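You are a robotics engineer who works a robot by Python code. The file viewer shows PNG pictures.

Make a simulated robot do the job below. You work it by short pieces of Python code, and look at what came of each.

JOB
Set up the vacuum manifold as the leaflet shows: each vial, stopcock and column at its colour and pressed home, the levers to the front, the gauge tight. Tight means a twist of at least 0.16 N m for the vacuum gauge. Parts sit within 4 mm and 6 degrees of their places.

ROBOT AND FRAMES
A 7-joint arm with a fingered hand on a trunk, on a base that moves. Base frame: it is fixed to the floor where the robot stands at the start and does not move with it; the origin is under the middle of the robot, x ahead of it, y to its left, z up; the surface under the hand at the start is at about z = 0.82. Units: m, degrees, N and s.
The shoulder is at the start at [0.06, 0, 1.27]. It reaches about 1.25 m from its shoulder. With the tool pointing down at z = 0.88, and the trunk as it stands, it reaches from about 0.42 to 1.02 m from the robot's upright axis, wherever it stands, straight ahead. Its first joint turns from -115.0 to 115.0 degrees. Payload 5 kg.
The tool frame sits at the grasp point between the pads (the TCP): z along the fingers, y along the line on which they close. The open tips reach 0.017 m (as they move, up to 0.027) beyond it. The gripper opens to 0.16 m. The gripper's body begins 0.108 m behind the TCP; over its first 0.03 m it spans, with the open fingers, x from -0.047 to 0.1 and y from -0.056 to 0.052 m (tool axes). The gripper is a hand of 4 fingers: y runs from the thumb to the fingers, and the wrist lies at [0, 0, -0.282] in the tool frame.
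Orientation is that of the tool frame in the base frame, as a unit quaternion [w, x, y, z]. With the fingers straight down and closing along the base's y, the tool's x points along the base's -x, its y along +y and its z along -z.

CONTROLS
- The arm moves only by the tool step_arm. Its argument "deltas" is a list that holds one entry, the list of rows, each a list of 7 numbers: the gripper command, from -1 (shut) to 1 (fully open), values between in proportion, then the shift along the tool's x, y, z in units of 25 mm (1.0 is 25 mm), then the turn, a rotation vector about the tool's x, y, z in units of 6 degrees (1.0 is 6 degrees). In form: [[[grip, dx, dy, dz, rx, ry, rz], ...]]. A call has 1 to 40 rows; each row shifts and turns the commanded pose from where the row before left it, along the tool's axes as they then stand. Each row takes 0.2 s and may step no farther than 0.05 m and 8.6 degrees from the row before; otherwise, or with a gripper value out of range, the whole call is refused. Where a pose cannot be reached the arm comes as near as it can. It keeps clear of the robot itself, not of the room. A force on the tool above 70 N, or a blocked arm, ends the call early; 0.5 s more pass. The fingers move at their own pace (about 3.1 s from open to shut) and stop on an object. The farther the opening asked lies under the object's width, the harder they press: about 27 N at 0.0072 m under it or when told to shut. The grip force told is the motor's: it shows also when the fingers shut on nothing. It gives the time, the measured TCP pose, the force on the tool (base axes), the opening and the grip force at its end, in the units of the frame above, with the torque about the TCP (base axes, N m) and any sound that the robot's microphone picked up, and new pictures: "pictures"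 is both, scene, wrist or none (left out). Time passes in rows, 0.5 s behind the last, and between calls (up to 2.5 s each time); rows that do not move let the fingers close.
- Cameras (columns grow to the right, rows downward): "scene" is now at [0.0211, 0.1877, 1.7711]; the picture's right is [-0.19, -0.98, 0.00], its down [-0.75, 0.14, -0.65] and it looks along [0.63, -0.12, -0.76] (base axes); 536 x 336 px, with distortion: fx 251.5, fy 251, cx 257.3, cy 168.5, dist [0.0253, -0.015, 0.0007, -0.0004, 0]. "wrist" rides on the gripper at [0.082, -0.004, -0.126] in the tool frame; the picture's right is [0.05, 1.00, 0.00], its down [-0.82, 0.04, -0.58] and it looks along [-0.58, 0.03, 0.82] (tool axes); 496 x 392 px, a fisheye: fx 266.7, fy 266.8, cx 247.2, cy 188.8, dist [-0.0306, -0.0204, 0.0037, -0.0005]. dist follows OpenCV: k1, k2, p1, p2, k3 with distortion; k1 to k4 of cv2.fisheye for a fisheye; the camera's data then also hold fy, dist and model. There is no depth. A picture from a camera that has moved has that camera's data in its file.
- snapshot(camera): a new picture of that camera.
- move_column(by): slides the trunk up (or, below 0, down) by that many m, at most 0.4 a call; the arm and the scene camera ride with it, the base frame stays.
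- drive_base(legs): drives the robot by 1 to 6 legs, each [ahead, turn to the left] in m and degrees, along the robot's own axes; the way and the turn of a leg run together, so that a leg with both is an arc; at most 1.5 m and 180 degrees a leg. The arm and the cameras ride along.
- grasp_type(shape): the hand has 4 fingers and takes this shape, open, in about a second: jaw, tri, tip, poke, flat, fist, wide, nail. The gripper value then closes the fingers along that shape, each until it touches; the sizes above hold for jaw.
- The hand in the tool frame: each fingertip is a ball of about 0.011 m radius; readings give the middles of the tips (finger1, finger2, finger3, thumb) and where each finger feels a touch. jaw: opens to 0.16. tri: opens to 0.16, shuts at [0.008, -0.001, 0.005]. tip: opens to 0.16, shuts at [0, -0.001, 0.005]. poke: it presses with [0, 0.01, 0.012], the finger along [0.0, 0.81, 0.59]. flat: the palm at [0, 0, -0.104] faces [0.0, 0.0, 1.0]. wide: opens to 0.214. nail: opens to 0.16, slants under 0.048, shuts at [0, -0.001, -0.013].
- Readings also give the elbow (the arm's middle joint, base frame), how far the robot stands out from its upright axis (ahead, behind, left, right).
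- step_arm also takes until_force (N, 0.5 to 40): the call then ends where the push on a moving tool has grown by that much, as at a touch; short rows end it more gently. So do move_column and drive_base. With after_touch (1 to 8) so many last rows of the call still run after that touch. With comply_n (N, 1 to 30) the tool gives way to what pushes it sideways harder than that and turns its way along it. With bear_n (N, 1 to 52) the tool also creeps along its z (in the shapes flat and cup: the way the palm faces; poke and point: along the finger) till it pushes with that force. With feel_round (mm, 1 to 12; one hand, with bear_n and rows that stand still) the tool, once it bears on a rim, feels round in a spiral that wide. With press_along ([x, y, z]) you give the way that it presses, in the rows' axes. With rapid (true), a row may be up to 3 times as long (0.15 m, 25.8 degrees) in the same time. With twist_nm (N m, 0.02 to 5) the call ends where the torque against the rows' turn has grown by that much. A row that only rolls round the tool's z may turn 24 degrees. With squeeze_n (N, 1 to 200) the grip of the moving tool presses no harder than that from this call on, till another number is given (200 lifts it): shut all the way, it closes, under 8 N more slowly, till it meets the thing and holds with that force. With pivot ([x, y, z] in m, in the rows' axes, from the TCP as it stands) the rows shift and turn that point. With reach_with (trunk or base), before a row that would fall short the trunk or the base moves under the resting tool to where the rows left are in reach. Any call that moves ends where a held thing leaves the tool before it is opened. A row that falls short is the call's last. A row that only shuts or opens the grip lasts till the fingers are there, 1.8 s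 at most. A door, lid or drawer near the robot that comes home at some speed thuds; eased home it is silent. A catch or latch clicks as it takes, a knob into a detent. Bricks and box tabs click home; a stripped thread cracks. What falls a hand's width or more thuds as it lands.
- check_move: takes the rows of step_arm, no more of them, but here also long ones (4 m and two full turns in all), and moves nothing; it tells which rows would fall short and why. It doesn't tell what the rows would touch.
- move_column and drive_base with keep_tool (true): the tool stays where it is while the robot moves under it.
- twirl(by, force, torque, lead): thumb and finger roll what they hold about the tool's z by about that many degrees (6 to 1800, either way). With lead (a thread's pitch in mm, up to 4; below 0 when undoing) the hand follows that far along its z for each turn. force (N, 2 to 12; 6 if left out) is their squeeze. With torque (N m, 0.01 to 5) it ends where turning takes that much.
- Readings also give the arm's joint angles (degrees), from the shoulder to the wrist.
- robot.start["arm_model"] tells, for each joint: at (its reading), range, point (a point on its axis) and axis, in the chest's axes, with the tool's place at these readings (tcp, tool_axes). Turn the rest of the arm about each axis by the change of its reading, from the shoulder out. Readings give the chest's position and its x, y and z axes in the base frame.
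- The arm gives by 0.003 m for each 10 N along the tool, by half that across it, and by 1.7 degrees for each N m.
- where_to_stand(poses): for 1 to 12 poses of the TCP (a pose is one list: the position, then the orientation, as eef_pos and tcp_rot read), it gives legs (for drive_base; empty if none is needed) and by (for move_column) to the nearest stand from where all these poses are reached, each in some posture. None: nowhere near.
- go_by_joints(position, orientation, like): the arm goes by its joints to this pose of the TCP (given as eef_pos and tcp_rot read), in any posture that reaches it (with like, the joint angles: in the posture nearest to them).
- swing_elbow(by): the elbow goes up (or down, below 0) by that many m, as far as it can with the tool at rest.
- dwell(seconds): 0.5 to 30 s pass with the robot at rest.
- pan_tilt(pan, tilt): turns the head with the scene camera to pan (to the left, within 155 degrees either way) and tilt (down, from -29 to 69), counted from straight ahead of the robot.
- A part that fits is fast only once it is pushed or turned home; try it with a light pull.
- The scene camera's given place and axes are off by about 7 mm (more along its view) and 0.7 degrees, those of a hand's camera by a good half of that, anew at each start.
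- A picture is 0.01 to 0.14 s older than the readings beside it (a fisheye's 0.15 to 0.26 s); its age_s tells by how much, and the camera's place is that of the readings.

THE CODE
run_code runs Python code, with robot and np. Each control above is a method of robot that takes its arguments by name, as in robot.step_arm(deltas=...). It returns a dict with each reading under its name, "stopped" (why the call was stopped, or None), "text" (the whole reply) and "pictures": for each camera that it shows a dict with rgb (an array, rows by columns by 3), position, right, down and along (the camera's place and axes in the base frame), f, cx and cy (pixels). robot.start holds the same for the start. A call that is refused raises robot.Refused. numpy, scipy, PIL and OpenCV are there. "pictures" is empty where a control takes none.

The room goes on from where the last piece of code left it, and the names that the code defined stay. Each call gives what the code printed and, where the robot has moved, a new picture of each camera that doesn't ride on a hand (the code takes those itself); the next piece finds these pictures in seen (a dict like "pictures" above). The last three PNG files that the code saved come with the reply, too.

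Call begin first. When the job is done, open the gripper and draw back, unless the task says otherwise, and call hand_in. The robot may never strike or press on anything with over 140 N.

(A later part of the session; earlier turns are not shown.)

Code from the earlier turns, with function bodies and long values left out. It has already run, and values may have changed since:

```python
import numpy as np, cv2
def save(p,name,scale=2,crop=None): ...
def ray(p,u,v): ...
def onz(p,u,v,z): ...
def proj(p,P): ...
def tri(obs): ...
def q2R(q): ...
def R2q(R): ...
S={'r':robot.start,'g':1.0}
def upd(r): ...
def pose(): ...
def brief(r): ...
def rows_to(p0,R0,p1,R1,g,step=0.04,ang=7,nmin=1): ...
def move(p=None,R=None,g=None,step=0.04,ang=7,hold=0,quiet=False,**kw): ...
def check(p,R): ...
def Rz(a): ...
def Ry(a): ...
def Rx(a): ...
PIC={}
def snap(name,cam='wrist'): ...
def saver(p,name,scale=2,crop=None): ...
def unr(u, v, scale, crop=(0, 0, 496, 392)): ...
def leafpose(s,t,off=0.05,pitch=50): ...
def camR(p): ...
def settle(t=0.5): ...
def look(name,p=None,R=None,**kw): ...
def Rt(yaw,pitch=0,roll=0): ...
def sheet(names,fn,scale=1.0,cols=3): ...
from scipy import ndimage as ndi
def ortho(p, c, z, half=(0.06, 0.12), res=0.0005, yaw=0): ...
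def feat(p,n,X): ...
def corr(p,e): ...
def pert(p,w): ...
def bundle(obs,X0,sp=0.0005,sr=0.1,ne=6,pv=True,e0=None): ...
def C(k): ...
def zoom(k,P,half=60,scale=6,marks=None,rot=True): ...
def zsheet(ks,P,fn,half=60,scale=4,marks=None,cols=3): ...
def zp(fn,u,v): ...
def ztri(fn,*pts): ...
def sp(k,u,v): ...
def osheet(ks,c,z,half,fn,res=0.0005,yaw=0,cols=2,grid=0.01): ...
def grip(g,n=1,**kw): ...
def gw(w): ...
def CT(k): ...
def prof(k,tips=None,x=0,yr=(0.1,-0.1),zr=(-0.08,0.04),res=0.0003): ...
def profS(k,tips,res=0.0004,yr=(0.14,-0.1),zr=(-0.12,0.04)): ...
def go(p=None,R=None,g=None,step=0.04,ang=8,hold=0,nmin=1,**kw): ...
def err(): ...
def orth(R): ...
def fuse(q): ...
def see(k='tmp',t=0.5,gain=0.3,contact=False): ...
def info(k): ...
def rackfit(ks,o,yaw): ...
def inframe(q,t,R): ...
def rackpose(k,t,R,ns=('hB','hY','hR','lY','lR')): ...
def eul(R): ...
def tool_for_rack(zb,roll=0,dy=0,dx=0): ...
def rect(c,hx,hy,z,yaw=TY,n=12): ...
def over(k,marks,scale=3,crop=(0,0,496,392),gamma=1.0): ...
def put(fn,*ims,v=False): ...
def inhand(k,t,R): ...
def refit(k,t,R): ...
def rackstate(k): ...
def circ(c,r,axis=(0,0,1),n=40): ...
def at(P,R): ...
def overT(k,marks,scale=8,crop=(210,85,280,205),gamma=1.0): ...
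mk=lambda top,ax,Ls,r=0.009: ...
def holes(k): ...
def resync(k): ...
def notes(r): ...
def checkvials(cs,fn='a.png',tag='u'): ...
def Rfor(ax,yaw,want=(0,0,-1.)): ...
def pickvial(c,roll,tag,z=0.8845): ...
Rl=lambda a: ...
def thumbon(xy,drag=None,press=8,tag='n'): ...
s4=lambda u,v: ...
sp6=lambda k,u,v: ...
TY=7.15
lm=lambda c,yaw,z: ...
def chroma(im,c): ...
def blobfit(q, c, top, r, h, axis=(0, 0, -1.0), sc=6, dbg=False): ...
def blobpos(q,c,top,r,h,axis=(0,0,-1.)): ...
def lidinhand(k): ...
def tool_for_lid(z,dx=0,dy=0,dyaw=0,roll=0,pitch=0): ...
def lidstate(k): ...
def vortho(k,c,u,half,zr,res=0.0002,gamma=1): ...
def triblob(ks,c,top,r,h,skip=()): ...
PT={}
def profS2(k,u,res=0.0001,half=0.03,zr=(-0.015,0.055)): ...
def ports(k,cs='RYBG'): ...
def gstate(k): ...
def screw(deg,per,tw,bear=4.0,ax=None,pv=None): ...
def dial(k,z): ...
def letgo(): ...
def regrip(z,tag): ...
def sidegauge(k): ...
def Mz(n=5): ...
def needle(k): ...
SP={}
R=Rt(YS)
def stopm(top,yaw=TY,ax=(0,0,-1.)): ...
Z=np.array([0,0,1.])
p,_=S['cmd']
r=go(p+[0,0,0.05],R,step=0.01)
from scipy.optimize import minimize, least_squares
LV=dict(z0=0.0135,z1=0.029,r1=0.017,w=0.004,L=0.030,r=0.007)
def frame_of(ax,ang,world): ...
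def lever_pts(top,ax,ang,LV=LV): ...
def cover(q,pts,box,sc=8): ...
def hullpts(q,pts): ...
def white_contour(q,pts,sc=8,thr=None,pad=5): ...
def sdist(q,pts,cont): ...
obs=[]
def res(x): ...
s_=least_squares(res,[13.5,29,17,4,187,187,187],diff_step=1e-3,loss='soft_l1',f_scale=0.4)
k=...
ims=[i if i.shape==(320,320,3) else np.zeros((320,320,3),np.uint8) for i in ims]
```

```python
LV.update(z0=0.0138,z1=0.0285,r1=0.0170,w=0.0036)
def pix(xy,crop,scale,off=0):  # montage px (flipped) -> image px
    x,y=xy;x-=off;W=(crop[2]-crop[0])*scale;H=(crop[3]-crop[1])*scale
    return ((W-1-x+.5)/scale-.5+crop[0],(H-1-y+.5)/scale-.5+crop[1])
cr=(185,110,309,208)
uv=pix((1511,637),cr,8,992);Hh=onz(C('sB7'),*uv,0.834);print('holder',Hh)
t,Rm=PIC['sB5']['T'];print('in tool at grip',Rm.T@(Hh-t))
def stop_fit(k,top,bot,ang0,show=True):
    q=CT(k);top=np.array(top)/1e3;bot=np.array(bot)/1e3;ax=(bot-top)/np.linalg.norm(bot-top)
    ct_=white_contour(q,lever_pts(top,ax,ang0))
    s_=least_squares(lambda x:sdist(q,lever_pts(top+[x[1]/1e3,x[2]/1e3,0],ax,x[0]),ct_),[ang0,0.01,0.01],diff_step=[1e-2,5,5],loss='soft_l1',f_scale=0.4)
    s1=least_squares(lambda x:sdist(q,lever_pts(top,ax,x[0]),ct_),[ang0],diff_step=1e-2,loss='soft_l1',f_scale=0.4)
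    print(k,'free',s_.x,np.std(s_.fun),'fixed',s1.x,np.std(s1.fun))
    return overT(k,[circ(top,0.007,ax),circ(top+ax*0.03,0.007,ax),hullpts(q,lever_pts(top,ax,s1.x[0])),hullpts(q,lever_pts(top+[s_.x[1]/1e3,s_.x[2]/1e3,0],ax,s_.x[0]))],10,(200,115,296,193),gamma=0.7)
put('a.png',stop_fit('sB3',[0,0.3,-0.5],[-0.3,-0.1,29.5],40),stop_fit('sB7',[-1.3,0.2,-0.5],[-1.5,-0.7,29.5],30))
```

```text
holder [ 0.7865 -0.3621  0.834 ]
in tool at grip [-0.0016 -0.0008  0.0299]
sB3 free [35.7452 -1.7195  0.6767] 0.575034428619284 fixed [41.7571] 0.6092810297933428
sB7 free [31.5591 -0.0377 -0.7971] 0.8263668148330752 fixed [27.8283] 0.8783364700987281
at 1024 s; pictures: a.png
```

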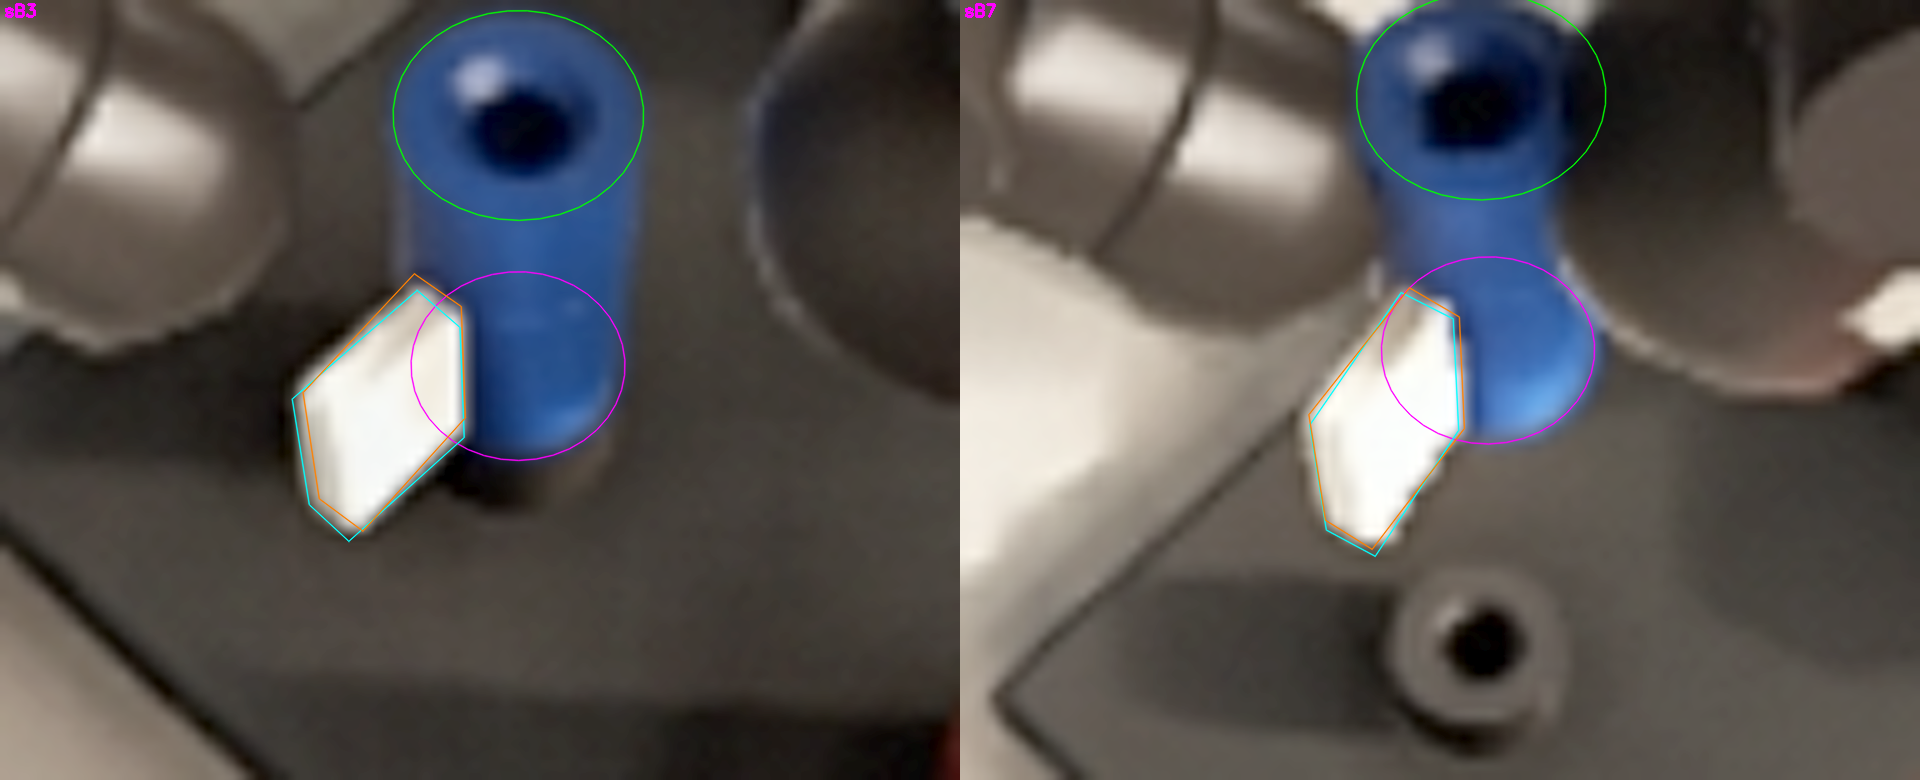

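```python
H=dict(top=np.array([-1.3,0.2,-0.5])/1e3,bot=np.array([-1.5,-0.8,29.5])/1e3,ang=28.5)
def hold_R(H,lever=180+TY):
    ax=(H['bot']-H['top']);ax/=np.linalg.norm(ax);return Rfor(ax,lever-180+H['ang'])
def base_at(P,R,H): return np.array(P)-R@H['bot']
R=hold_R(H);print(eul(R))
p,R0=S['cmd']
go([p[0],p[1],1.05],R0,step=0.03)
c='B'
go(base_at([*PT[c][:2],1.02],R,H),R,step=0.03,hold=1)
see('pB0');ports('pB0','RYB')
go(base_at([*PT[c][:2],0.985],R,H),R,step=0.015,hold=1)
see('pB1');see('pB1');ports('pB1','RYB');info('pB1')
pm=lambda c:[circ(PT[c],0.007,Z),circ(PT[c]-Z*0.012,0.007,Z),circ(PT[c],0.003,Z)]
put('a.png',over('pB1',[],2),over('pB1',pm('B'),8,(185,90,309,188)))
```

```text
[-144.3436   -0.3818  178.0908]
pB0 {'R': ([0.0, 0.5], 0.93), 'Y': ([0.1, -0.1], 0.95), 'B': ([0.3, 0.3], 0.9)}
pB1 {'R': ([-4.1, -0.4], 1.02), 'Y': ([-0.4, -0.8], 0.87), 'B': ([0.4, 0.1], 0.89)}
pB1 T [ 0.8208 -0.1372  1.014 ] d [-0.3 -0.1 -0.5] [ 0.15 -0.07 -0.14] F [0.15, 0.22, -0.11] M [-0.04, 0.05, -0.01] op 0.0094 ff 19.2 tips [0.0001, 0.0142, 0.0062] [0.0004, -0.0158, 0.0032] {'touch': [None, [0.0008, 0.0068, 0.0051], None, [-0.0005, -0.0056, 0.0038]]}
at 1030 s; pictures: scene, a.png
```

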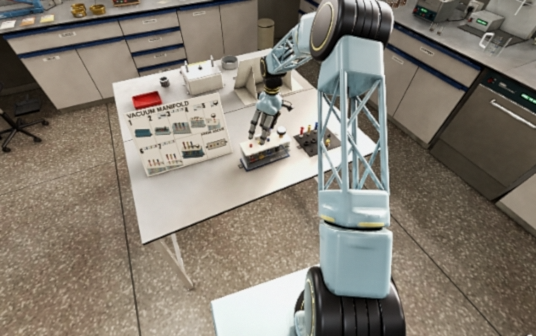

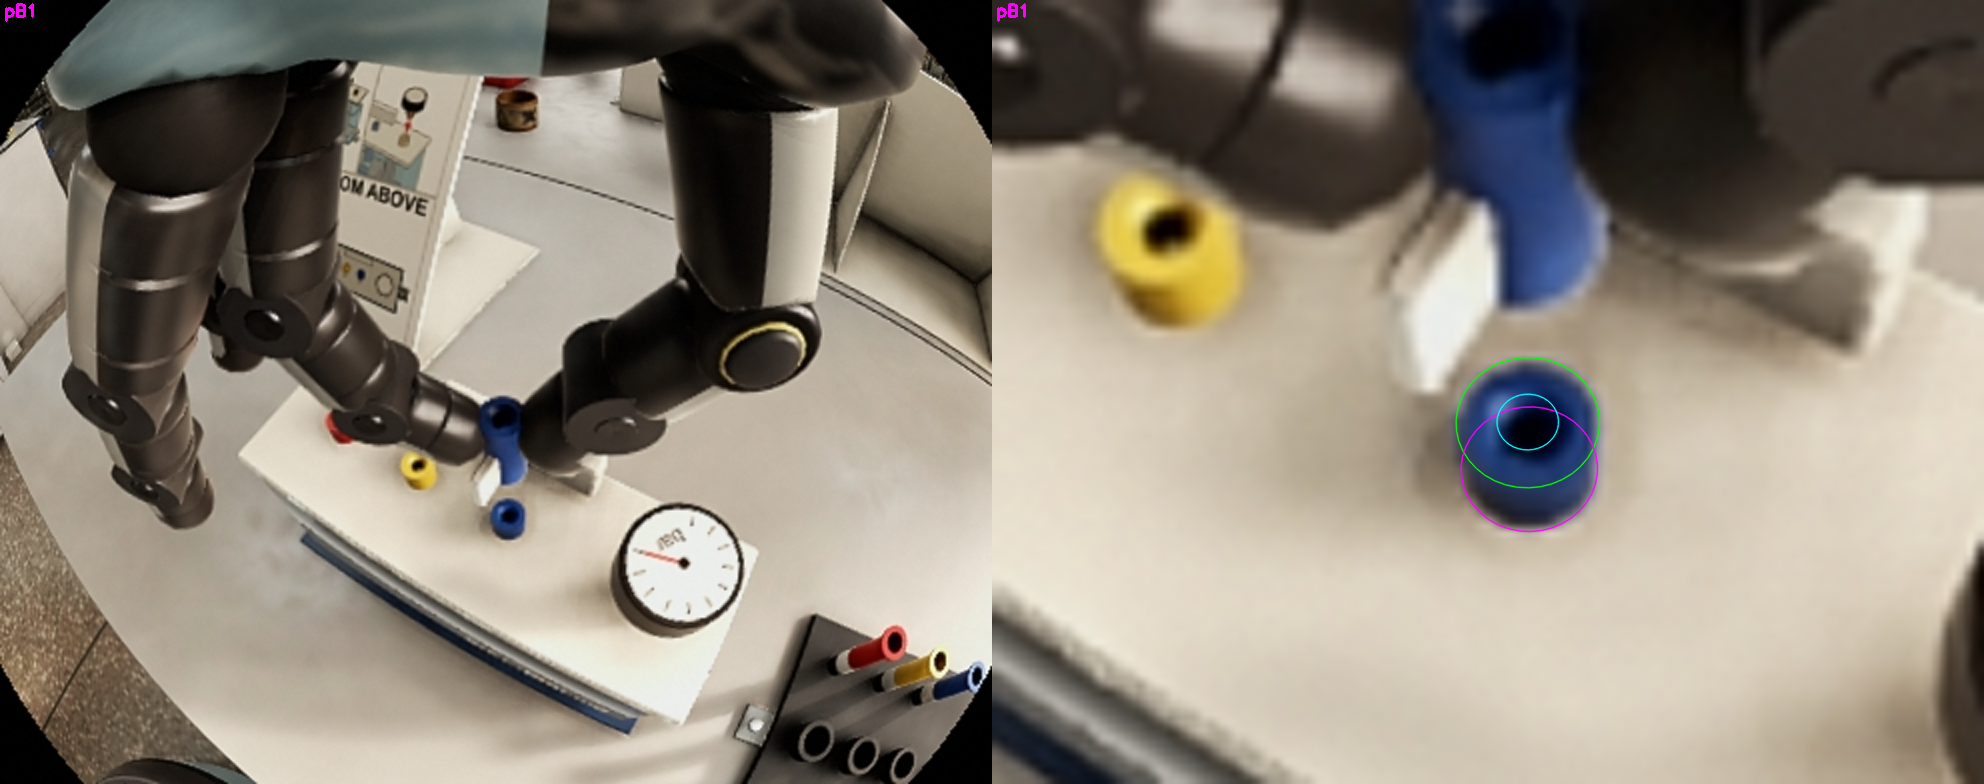

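```python
PB=np.array([0.8223,-0.1360,0.9457])
go(base_at(PB+[0,0,0.014],R,H),R,step=0.008,hold=1)
see('pB2');see('pB2');info('pB2')
def basew(k,H): t,Rm=PIC[k]['T'];return t+Rm@H['bot']
print('base',(basew('pB2',H)-PB)*1000)
r=go(base_at(PB+[0,0,-0.002],R,H),R,step=0.001,until_force=2);notes(r)
see('pB3',contact=True);info('pB3');print('base',(basew('pB3',H)-PB)*1000)
PT['B']=PB
put('a.png',over('pB2',pm('B'),8,(185,100,309,198)),over('pB3',pm('B'),8,(185,100,309,198)))
```

```text
pB2 T [ 0.8215 -0.1371  0.9901] d [ 0.2 -0.2  0.9] [ 0.16 -0.11  0.2 ] F [0.14, -0.17, 0.38] M [-0.04, -0.02, -0.02] op 0.0094 ff 19.6 tips [0.0001, 0.0142, 0.0062] [0.0004, -0.0158, 0.0032] {'touch': [None, [0.0003, 0.0067, 0.0046], None, [-0.0014, -0.0055, 0.0042]]}
base [ 0.2634 -0.0698 14.8766]
  | ['touch: [-, [0.0011, 0.0073, 0.0045], -, [-0.0004, -0.0061, 0.004]]'] [0.8217, -0.1368, 0.9731] [0.5, 0.5, -0.7]
pB3 T [ 0.8215 -0.1362  0.973 ] d [ 0.1  0.7 -0.2] [-0.33 -0.03 -0.21] F [0.45, -0.07, 0.1] M [-0.02, -0.02, 0.01] op 0.0094 ff 19.9 tips [0.0001, 0.0142, 0.0062] [0.0004, -0.0158, 0.0032] {'touch': [None, [0.002, 0.0075, 0.0053], None, [-0.0008, -0.0057, 0.004]]}
base [ 0.1476  0.4889 -2.2298]
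at 1037 s; pictures: scene, a.png
```

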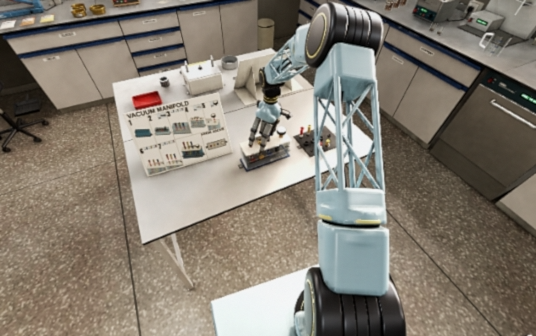

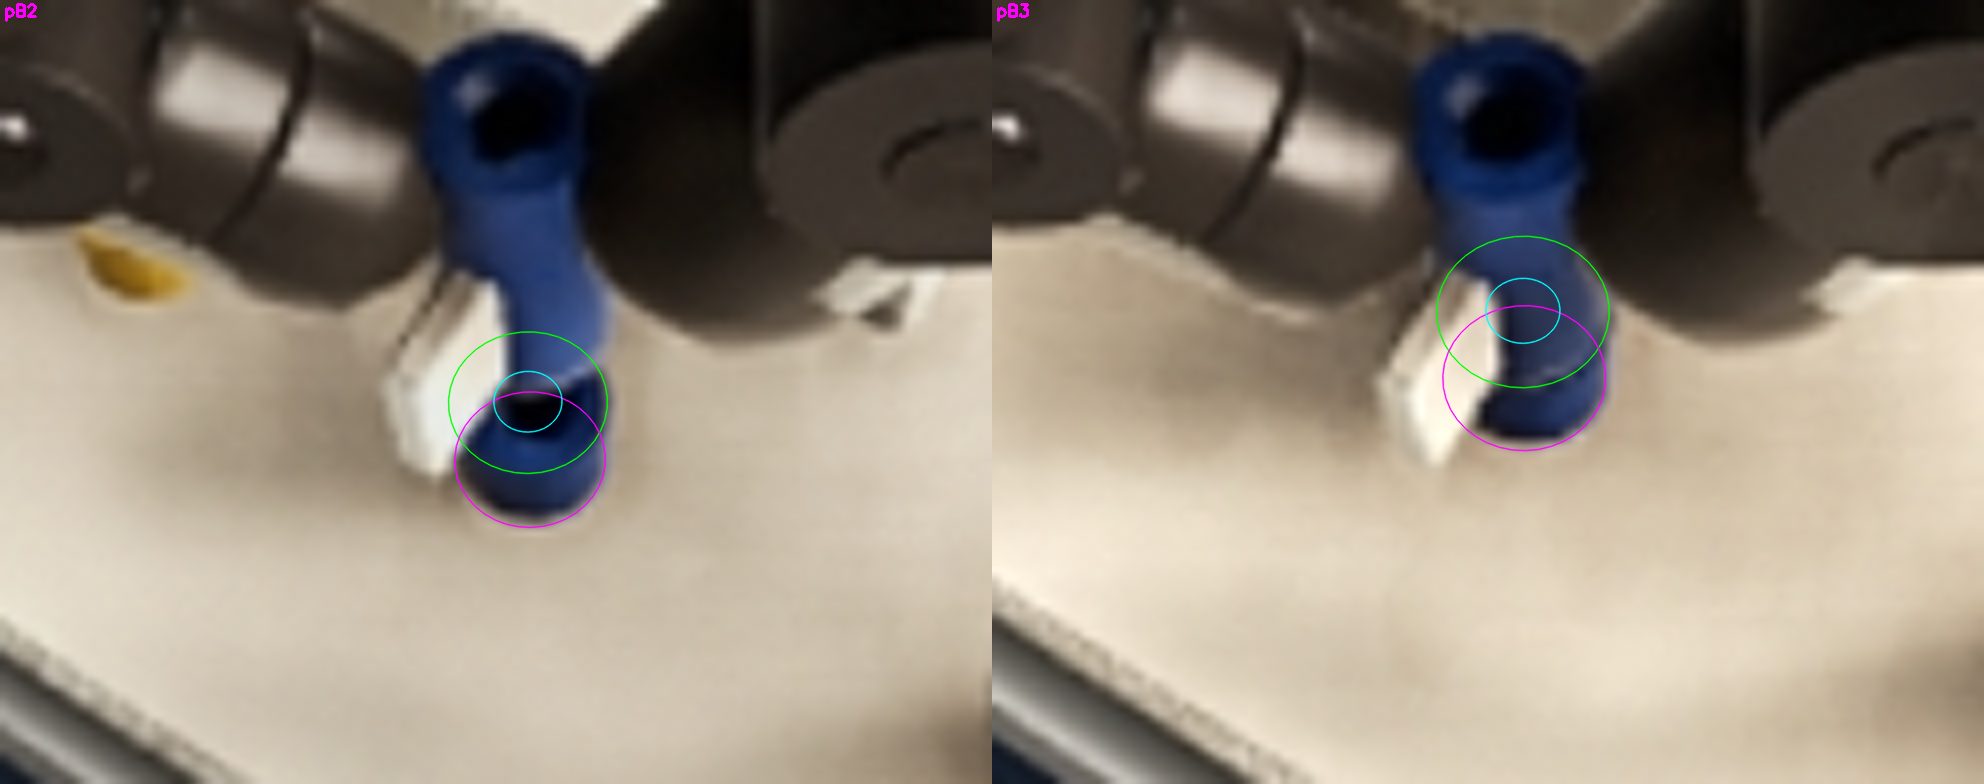

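```python
r=go(base_at(PB+[0,0,-0.006],R,H),R,step=0.0005,until_force=3);notes(r)
see('pB4',contact=True);info('pB4');print('base',(basew('pB4',H)-PB)*1000)
put('a.png',over('pB3',pm('B'),8,(185,100,309,198),gamma=0.8),over('pB4',pm('B'),8,(185,100,309,198),gamma=0.8))
```

```text
STOPPED: stopped in row 7: the force on the tool changed by as much as was asked; the commanded pose now lies on the row's line, as far along as the tool got
  | ['touch: [-, [0.0014, 0.007, 0.005], -, [-0.0014, -0.006, 0.0036]]', 'heard: snap', "stopped in row 7: the force on the tool changed by as much as was asked; the commanded pose now lies on the row's line, as far along as the tool got"] [0.8207, -0.1359, 0.9713] [2.2, -0.6, 1.2]
pB4 T [ 0.821  -0.1362  0.9712] d [ 0.3 -0.3 -0.1] [ 0.1  -0.04  0.1 ] F [1.03, -0.38, 1.28] M [0.01, 0.06, 0.0] op 0.0096 ff 20.3 tips [-0.0005, 0.0146, 0.0053] [0.0004, -0.0158, 0.0032] {'touch': [None, [0.0014, 0.0069, 0.0049], None, [-0.0009, -0.0067, 0.0034]]}
base [-0.3581  0.5865 -4.0516]
at 1039 s; pictures: scene, a.png
```

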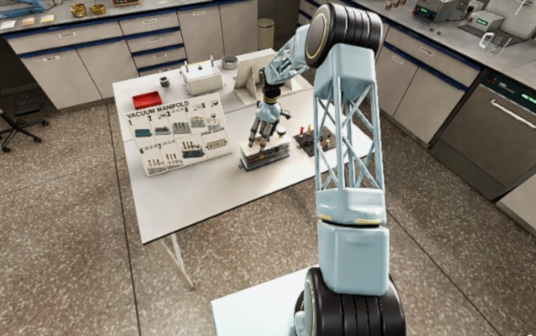

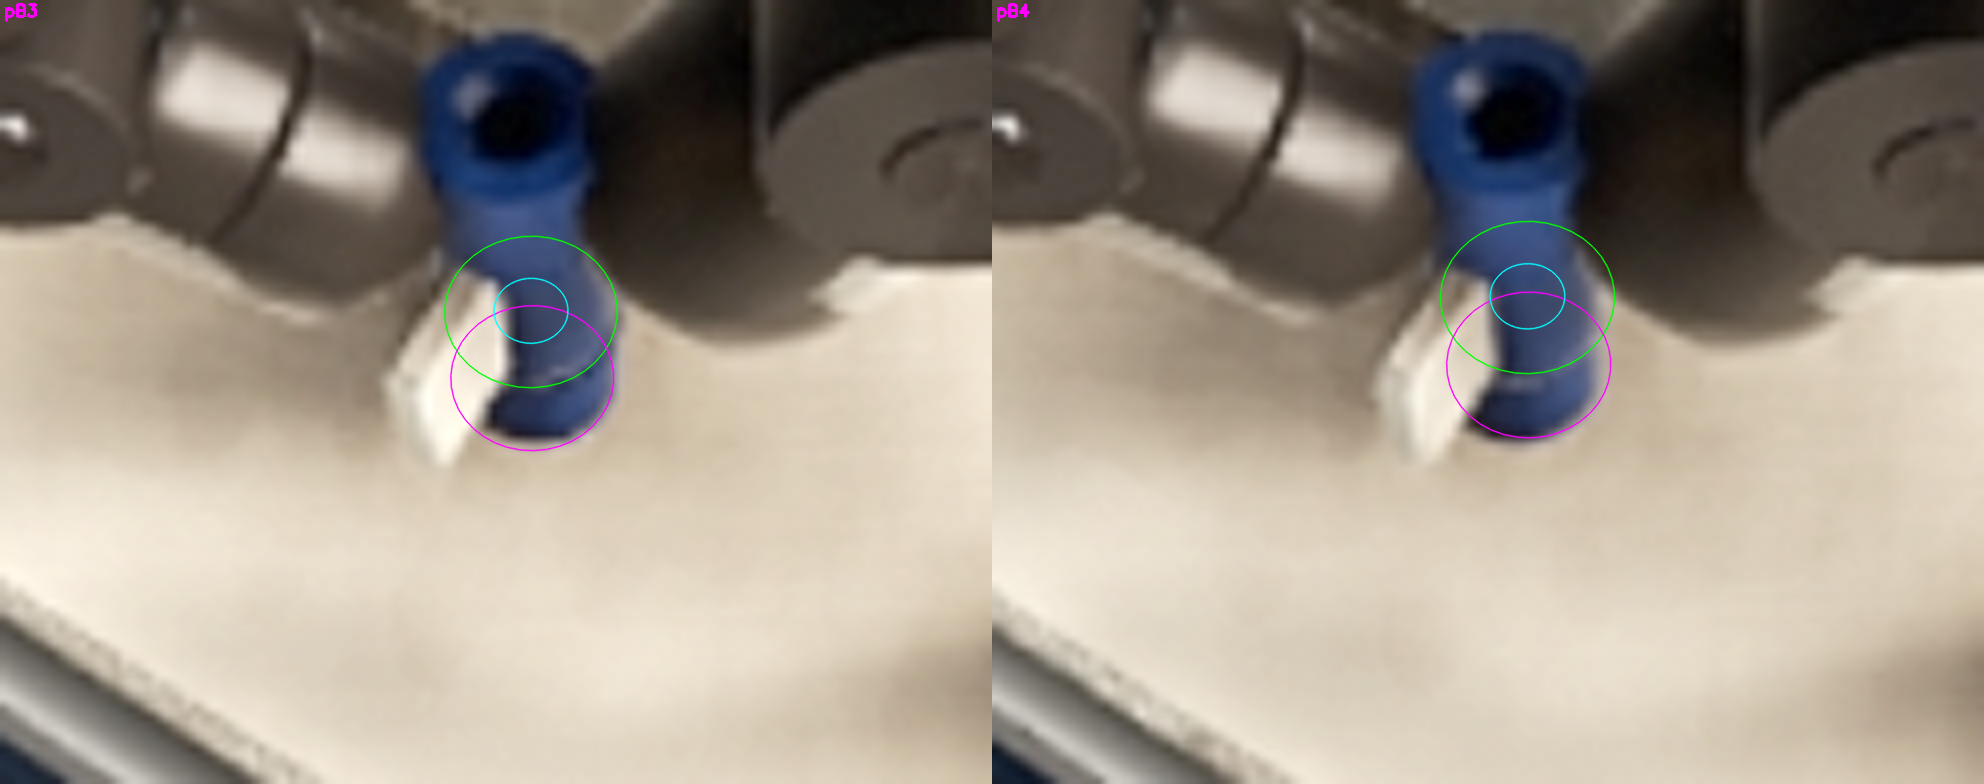

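```python
def press_pull(tag,push=8,pull=1.2):
    p0,R0=S['cmd']
    r=go(p0-[0,0,0.004],R0,step=0.0005,until_force=push);notes(r)
    see(tag+'a',contact=True);info(tag+'a')
    r=go(p0,R0,step=0.001,hold=2);notes(r)
    for i in range(1,5):
        r=go(p0+[0,0,0.0005*i],R0,hold=4);f=r.get('mean force',r['force']);print('  up',0.5*i,r['eef_pos'],f)
        if f[2]<-pull: break
    see(tag+'b',contact=True);info(tag+'b')
    r=go(p0+[0,0,0.0003],R0,hold=3);notes(r)
press_pull('pB5')
put('a.png',over('pB5a',pm('B'),8,(185,100,309,198),gamma=0.8),over('pB5b',pm('B'),8,(185,100,309,198),gamma=0.8))
```

```text
| ['touch: [-, [-0.0003, 0.0072, 0.0054], -, [-0.0009, -0.0077, 0.0037]]'] [0.8209, -0.1364, 0.9701] [1.3, -0.5, 6.7]
pB5a T [ 0.8205 -0.1365  0.9708] d [-0.2 -0.6  3.5] [ 0.11 -0.19  0.13] F [1.66, -0.95, 6.84] M [0.04, 0.03, -0.03] op 0.0104 ff 19.9 tips [-0.0005, 0.0146, 0.0053] [0.0004, -0.0158, 0.0032] {'touch': [None, [0.0004, 0.0066, 0.0046], None, [-0.0007, -0.0067, 0.004]]}
  | ['touch: [-, [0.0001, 0.0069, 0.0047], -, [-0.0009, -0.006, 0.0039]]'] [0.8211, -0.1365, 0.9706] [0.09, -0.69, 1.43]
  up 0.5 [0.8208, -0.137, 0.9713] [0.92, -0.26, -1.2]
  up 1.0 [0.8208, -0.137, 0.9713] [1.23, -0.52, -1.5]
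pB5b T [ 0.8209 -0.1369  0.9713] d [ 0.2 -1.  -1. ] [ 0.12 -0.02  0.14] F [0.92, -1.08, -1.42] M [-0.01, -0.01, -0.02] op 0.0103 ff 19.5 tips [-0.0005, 0.0146, 0.0053] [0.0004, -0.0158, 0.0032] {'touch': [None, [0.0001, 0.0076, 0.005], None, [-0.0016, -0.0061, 0.0038]]}
  | ['touch: [-, [0.0005, 0.0073, 0.0045], -, [-0.0014, -0.0064, 0.0033]]'] [0.8209, -0.137, 0.9712] [0.31, 0.06, 0.26]
at 1046 s; pictures: scene, a.png
```

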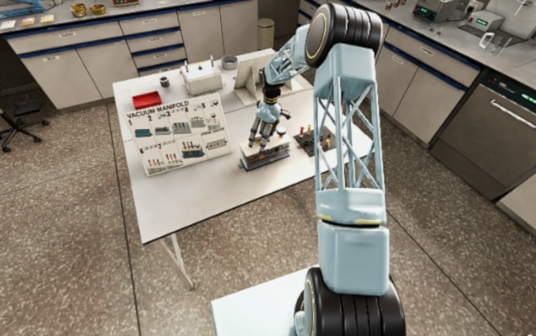

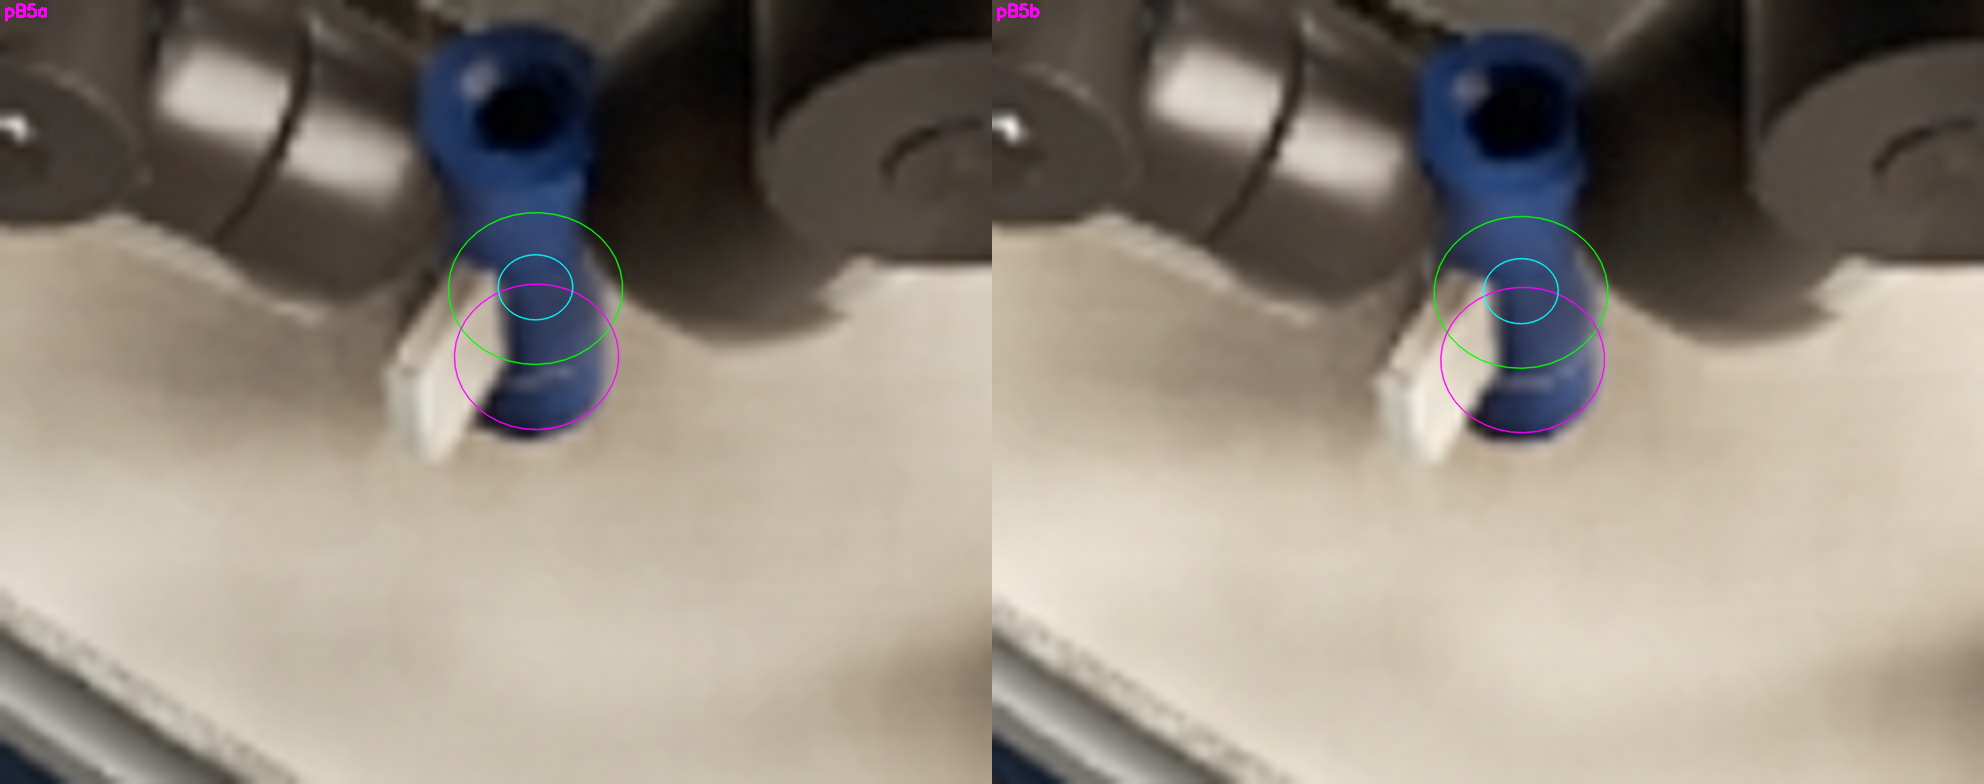

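```python
r=grip(gw(0.026),4);notes(r)
p,_=S['cmd']
r=go(p+[0,0,0.03],R,step=0.005,until_force=3);notes(r)
see('pB6');info('pB6')
R=Rt(TY)
go([0.87,-0.13,1.06],R,g=gw(0.06),step=0.02,hold=1)
see('pB7');see('pB7')
ST={'B':np.array([0.822,-0.136,0.9725])}
def stopm(top,ang=180+TY): return [circ(top,0.007,Z),circ(top-Z*0.03,0.007,Z),hullpts(C(k),lever_pts(top,-Z,ang))]
ims=[]
for k in ['pB6','pB7']:
    u,v=proj(C(k),ST['B']-Z*0.015).astype(int);ims.append(over(k,stopm(ST['B']),10,(u-45,max(v-40,0),u+45,max(v-40,0)+80),gamma=1.5))
put('a.png',*ims);put('b.png',over('pB7',[],2))
```

```text
| [] [0.8209, -0.137, 0.9712] [0.13, 0.01, 0.09]
  | [] [0.822, -0.138, 1.0017] [0.1, -0.1, 1.0]
pB6 T [ 0.8211 -0.1369  1.0014] d [ 0.7 -1.6 -0.3] [ 0.09 -0.14  0.23] F [-0.07, -0.11, -0.15] M [-0.02, -0.03, 0.01] op 0.0271 ff 0.1 tips [-0.0002, 0.0239, 0.0063] [-0.0002, -0.0255, 0.0046] {}
at 1053 s; pictures: scene, a.png, b.png
```

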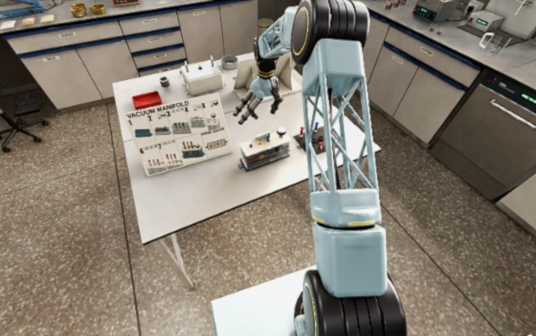

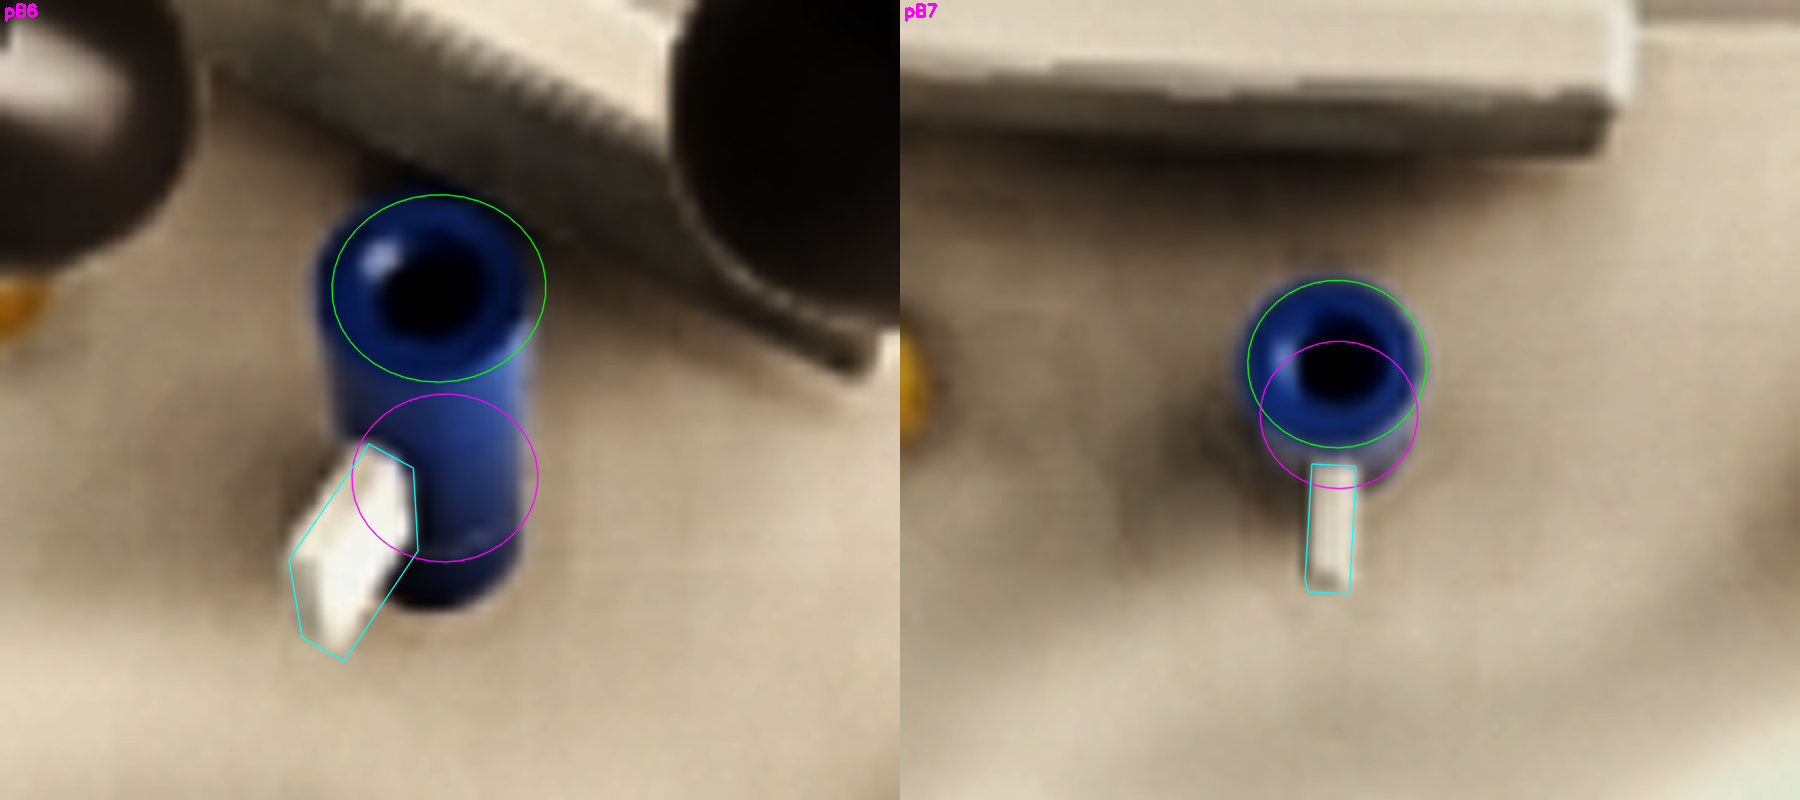

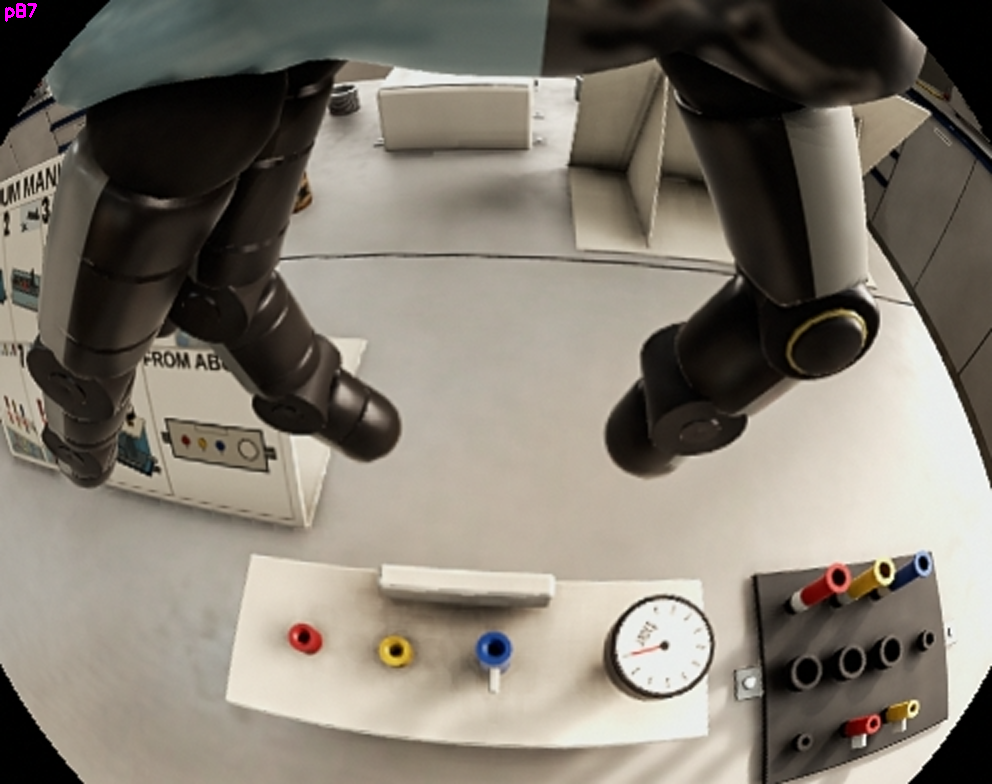

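```python
ports('pB7','RY')
def hover_stop(c,yaw):
    R=Rt(yaw);p,R0=S['cmd']
    go(at([*SP[c][:2],1.05],R),R,g=gw(0.026),step=0.04)
    go(at([*SP[c][:2],0.92],R),R,step=0.03,hold=1)
    see('s'+c+'0')
    go(at([*SP[c][:2],0.882],R),R,step=0.015,hold=1)
    k='s'+c+'1';see(k);see(k);info(k)
    P,a=blobpos(C(k),c,[*SP[c][:2],0.8645],0.007,0.03);print(P,a,SP[c])
    return R,P
c='Y'
R,P=hover_stop(c,TY+29)
k='sY1'
put('a.png',over(k,[],2),over(k,stopm(P),8,(185,100,309,198)))
```

```text
pB7 {'R': ([-1.0, 0.9], 0.95), 'Y': ([-0.7, 0.9], 0.94)}
sY1 T [ 0.7966 -0.4519  0.8868] d [-0.1 -0.3  0. ] [ 0.2   0.08 -0.  ] F [0.04, 0.15, -0.31] M [0.01, -0.01, 0.02] op 0.026 ff 0.2 tips [-0.0002, 0.0232, 0.0058] [0.0004, -0.0254, 0.0037] {}
[ 0.7985 -0.4514  0.8645] 0.9853358925143954 [ 0.7972 -0.4524  0.8645]
at 1059 s; pictures: scene, a.png
```

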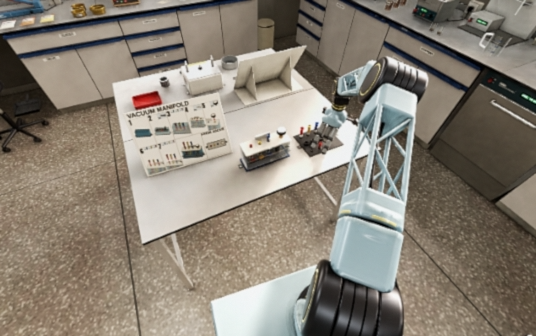

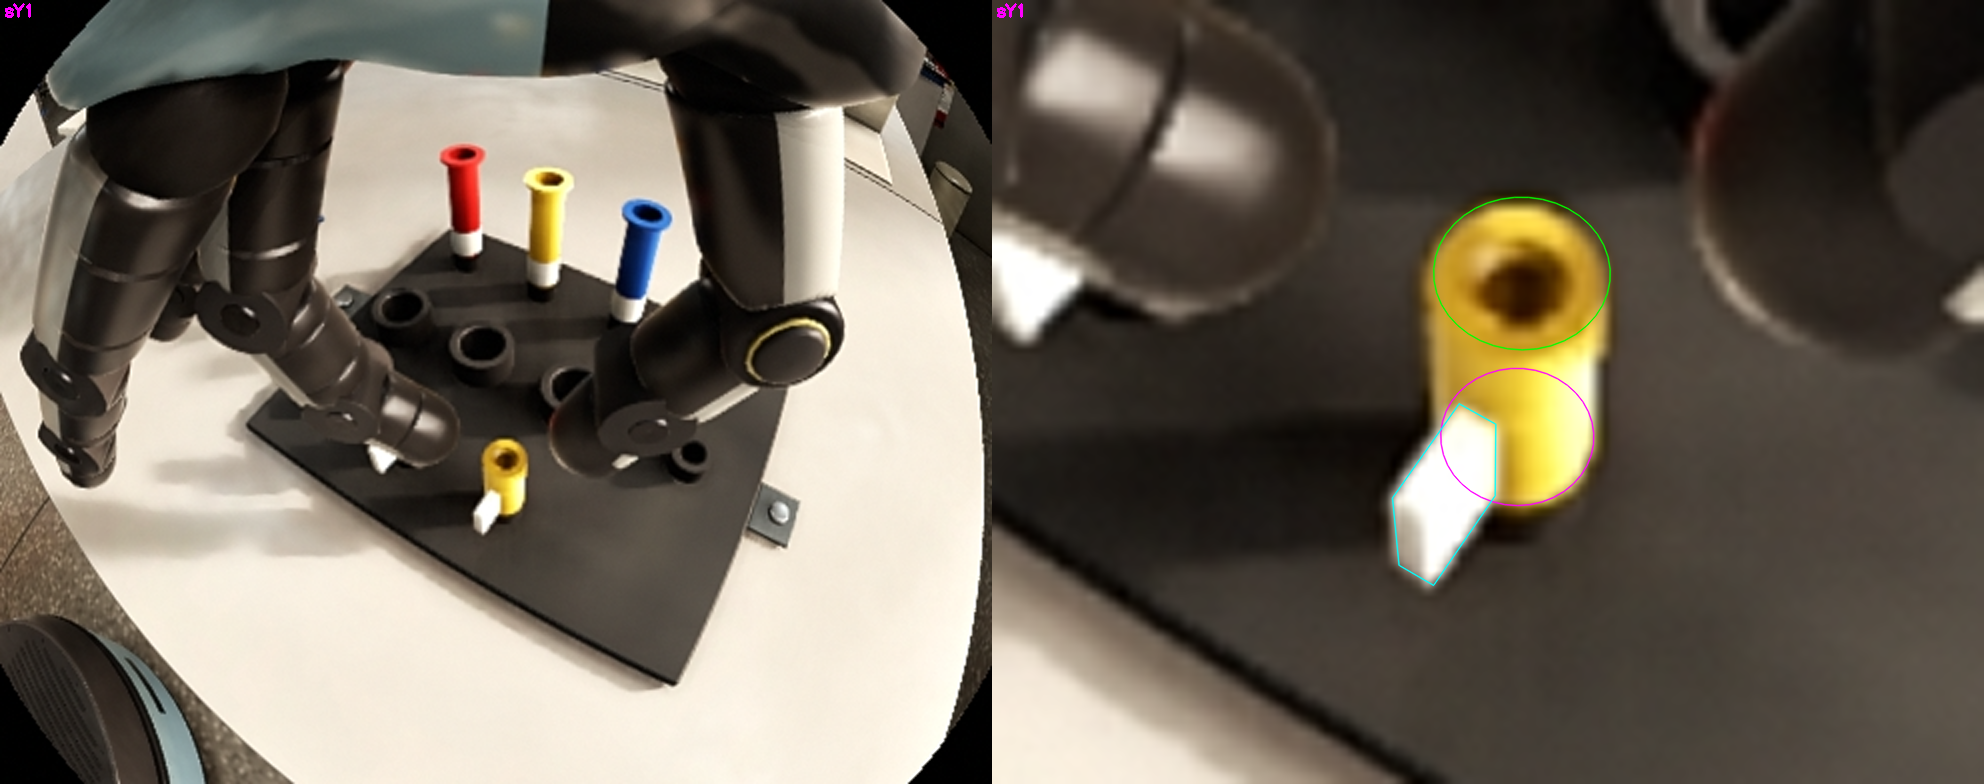

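```python
def lower_stop(c,xy):
    r=go(np.array([*xy,0.8642])-R@np.array([0,-0.0004,0]),R,step=0.004,until_force=2.5);notes(r)
    k='s'+c+'3';see(k);see(k);info(k)
    P,a=blobpos(CT(k),c,[0,-0.001,-0.0005],0.007,0.03,axis=(0,0,1.));print(P,a)
    put('a.png',over(k,[],2),overT(k,mk(np.array([0,-0.0004,-0.0003]),Z,[0,0.03],0.007),8,(185,110,309,208)))
lower_stop('Y',(0.7978,-0.4515))
```

```text
| [] [0.7976, -0.4515, 0.8642] [0.1, 0.8, 0.1]
sY3 T [ 0.7978 -0.4513  0.8639] d [ 0.2 -0.1 -0.3] [-0.18 -0.12  0.01] F [0.18, -0.16, -0.48] M [-0.02, 0.03, 0.0] op 0.026 ff 0.1 tips [-0.0002, 0.0232, 0.0058] [0.0004, -0.0254, 0.0037] {}
[ 0.     -0.0004 -0.0005] 0.9624279123414071
at 1062 s; pictures: scene, a.png
```

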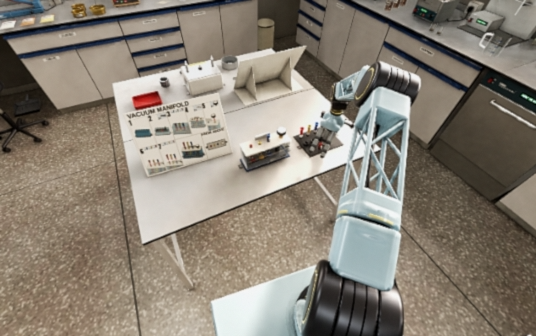

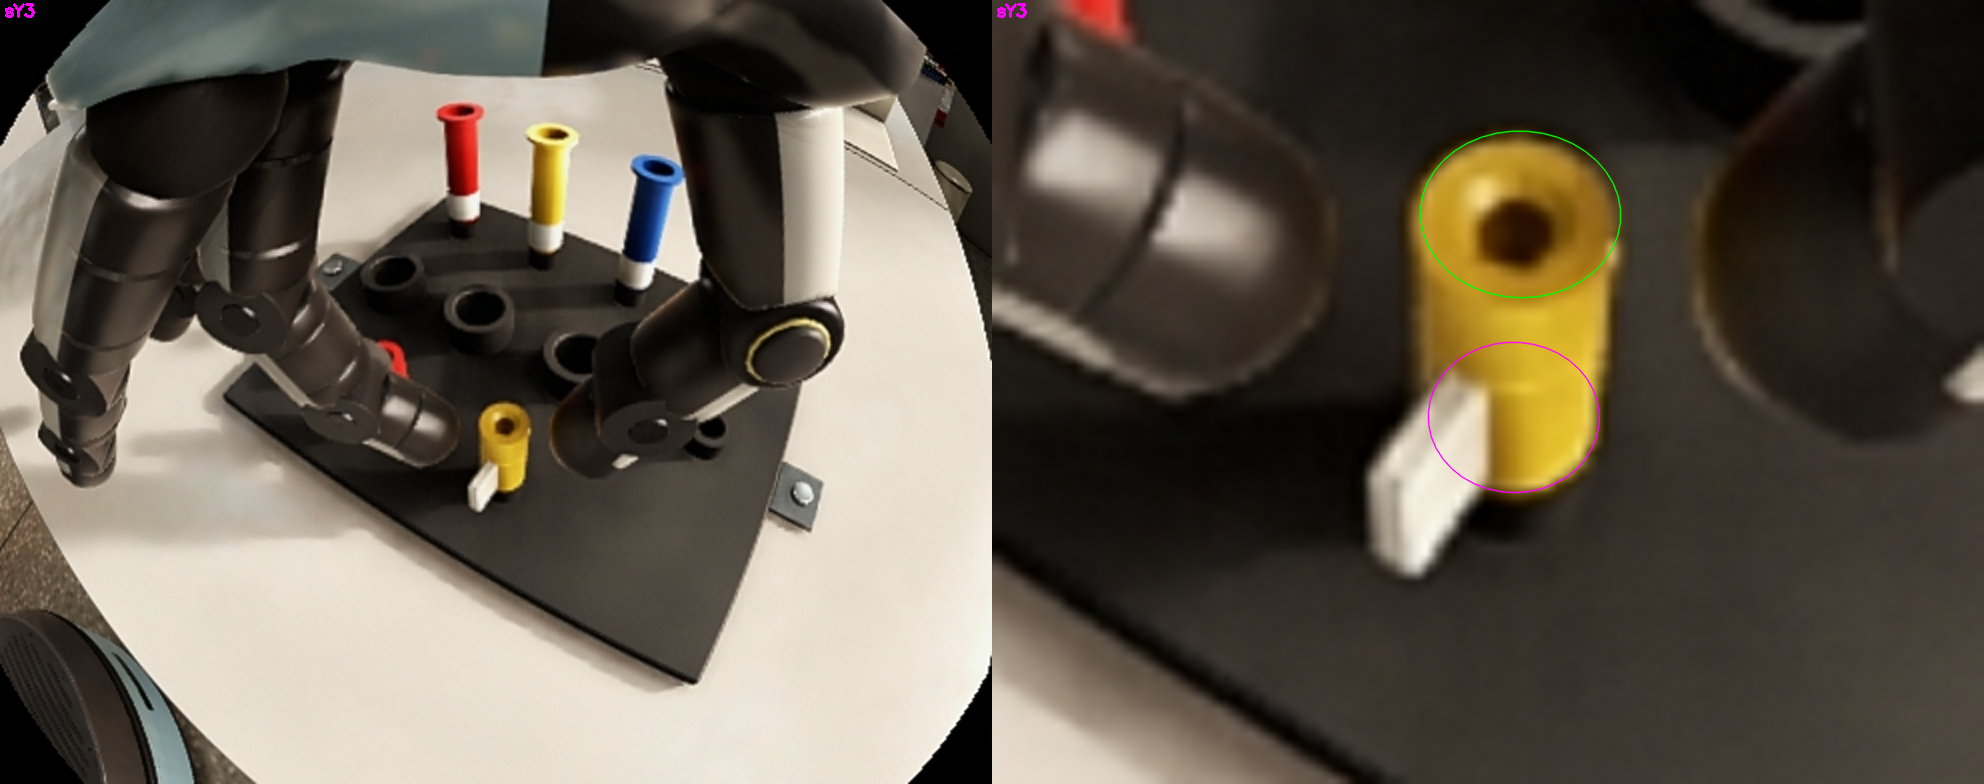

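```python
def take_stop(c):
    r=grip(-1,1,squeeze_n=6)
    r=grip(-1,4,squeeze_n=6);notes(r)
    r=grip(-1,4,squeeze_n=20);notes(r)
    see('s'+c+'5',contact=True);info('s'+c+'5')
    p,_=S['cmd']
    r=go(p+[0,0,0.012],R,step=0.003,until_force=5);notes(r)
    if r['stopped']: return
    r=go(p+[0,0,0.05],R,step=0.01);notes(r)
    see('s'+c+'7');info('s'+c+'7')
take_stop('Y')
put('a.png',stop_fit('sY3',[0.3,-0.1,-0.3],[0.2,-0.3,29.7],30),stop_fit('sY7',[0.3,-0.1,-0.3],[0.2,-0.3,29.7],30))
```

```text
| ['touch: [-, [0.0006, 0.0069, 0.0069], -, [-0.0014, -0.0061, 0.0049]]'] [0.7978, -0.4514, 0.8638] [-0.49, 0.55, 0.11]
  | ['touch: [-, [0.0002, 0.0078, 0.0071], -, [0.0006, -0.0047, 0.005]]'] [0.7977, -0.4513, 0.8638] [-0.53, 0.54, -0.2]
sY5 T [ 0.7978 -0.4513  0.8637] d [ 0.1  0.  -0.3] [-0.1  -0.06  0.  ] F [-0.15, 0.65, 0.23] M [0.0, 0.01, -0.02] op 0.0062 ff 20.5 tips [0.0002, 0.0153, 0.0072] [0.0, -0.0148, 0.0034] {'touch': [None, [-0.0004, 0.0089, 0.0073], None, [-0.0002, -0.0056, 0.005]]}
  | ['touch: [-, [0.0, 0.0074, 0.006], -, [0.0009, -0.0058, 0.0049]]'] [0.7994, -0.4514, 0.8751] [0.4, 0.8, 0.2]
  | ['touch: [-, [-0.0009, 0.007, 0.0053], -, [0.0, -0.005, 0.005]]'] [0.7971, -0.4511, 0.9128] [-0.6, -0.2, 0.3]
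sY7 T [ 0.7974 -0.4508  0.9132] d [-0.5  0.8 -1.2] [-0.09  0.26  0.01] F [-0.23, -0.02, 0.21] M [0.0, 0.0, 0.0] op 0.0062 ff 19.9 tips [0.0002, 0.0153, 0.0072] [0.0, -0.0148, 0.0034] {'touch': [None, [-0.0011, 0.0069, 0.005], None, [-0.0001, -0.005, 0.0044]]}
sY3 free [24.2078 -1.3877  0.6925] 1.0014285061233676 fixed [27.6198] 0.8977093226266636
sY7 free [29.5948  0.8738 -1.21  ] 0.8736019203398189 fixed [24.9101] 0.9479348653760717
at 1069 s; pictures: scene, a.png
```

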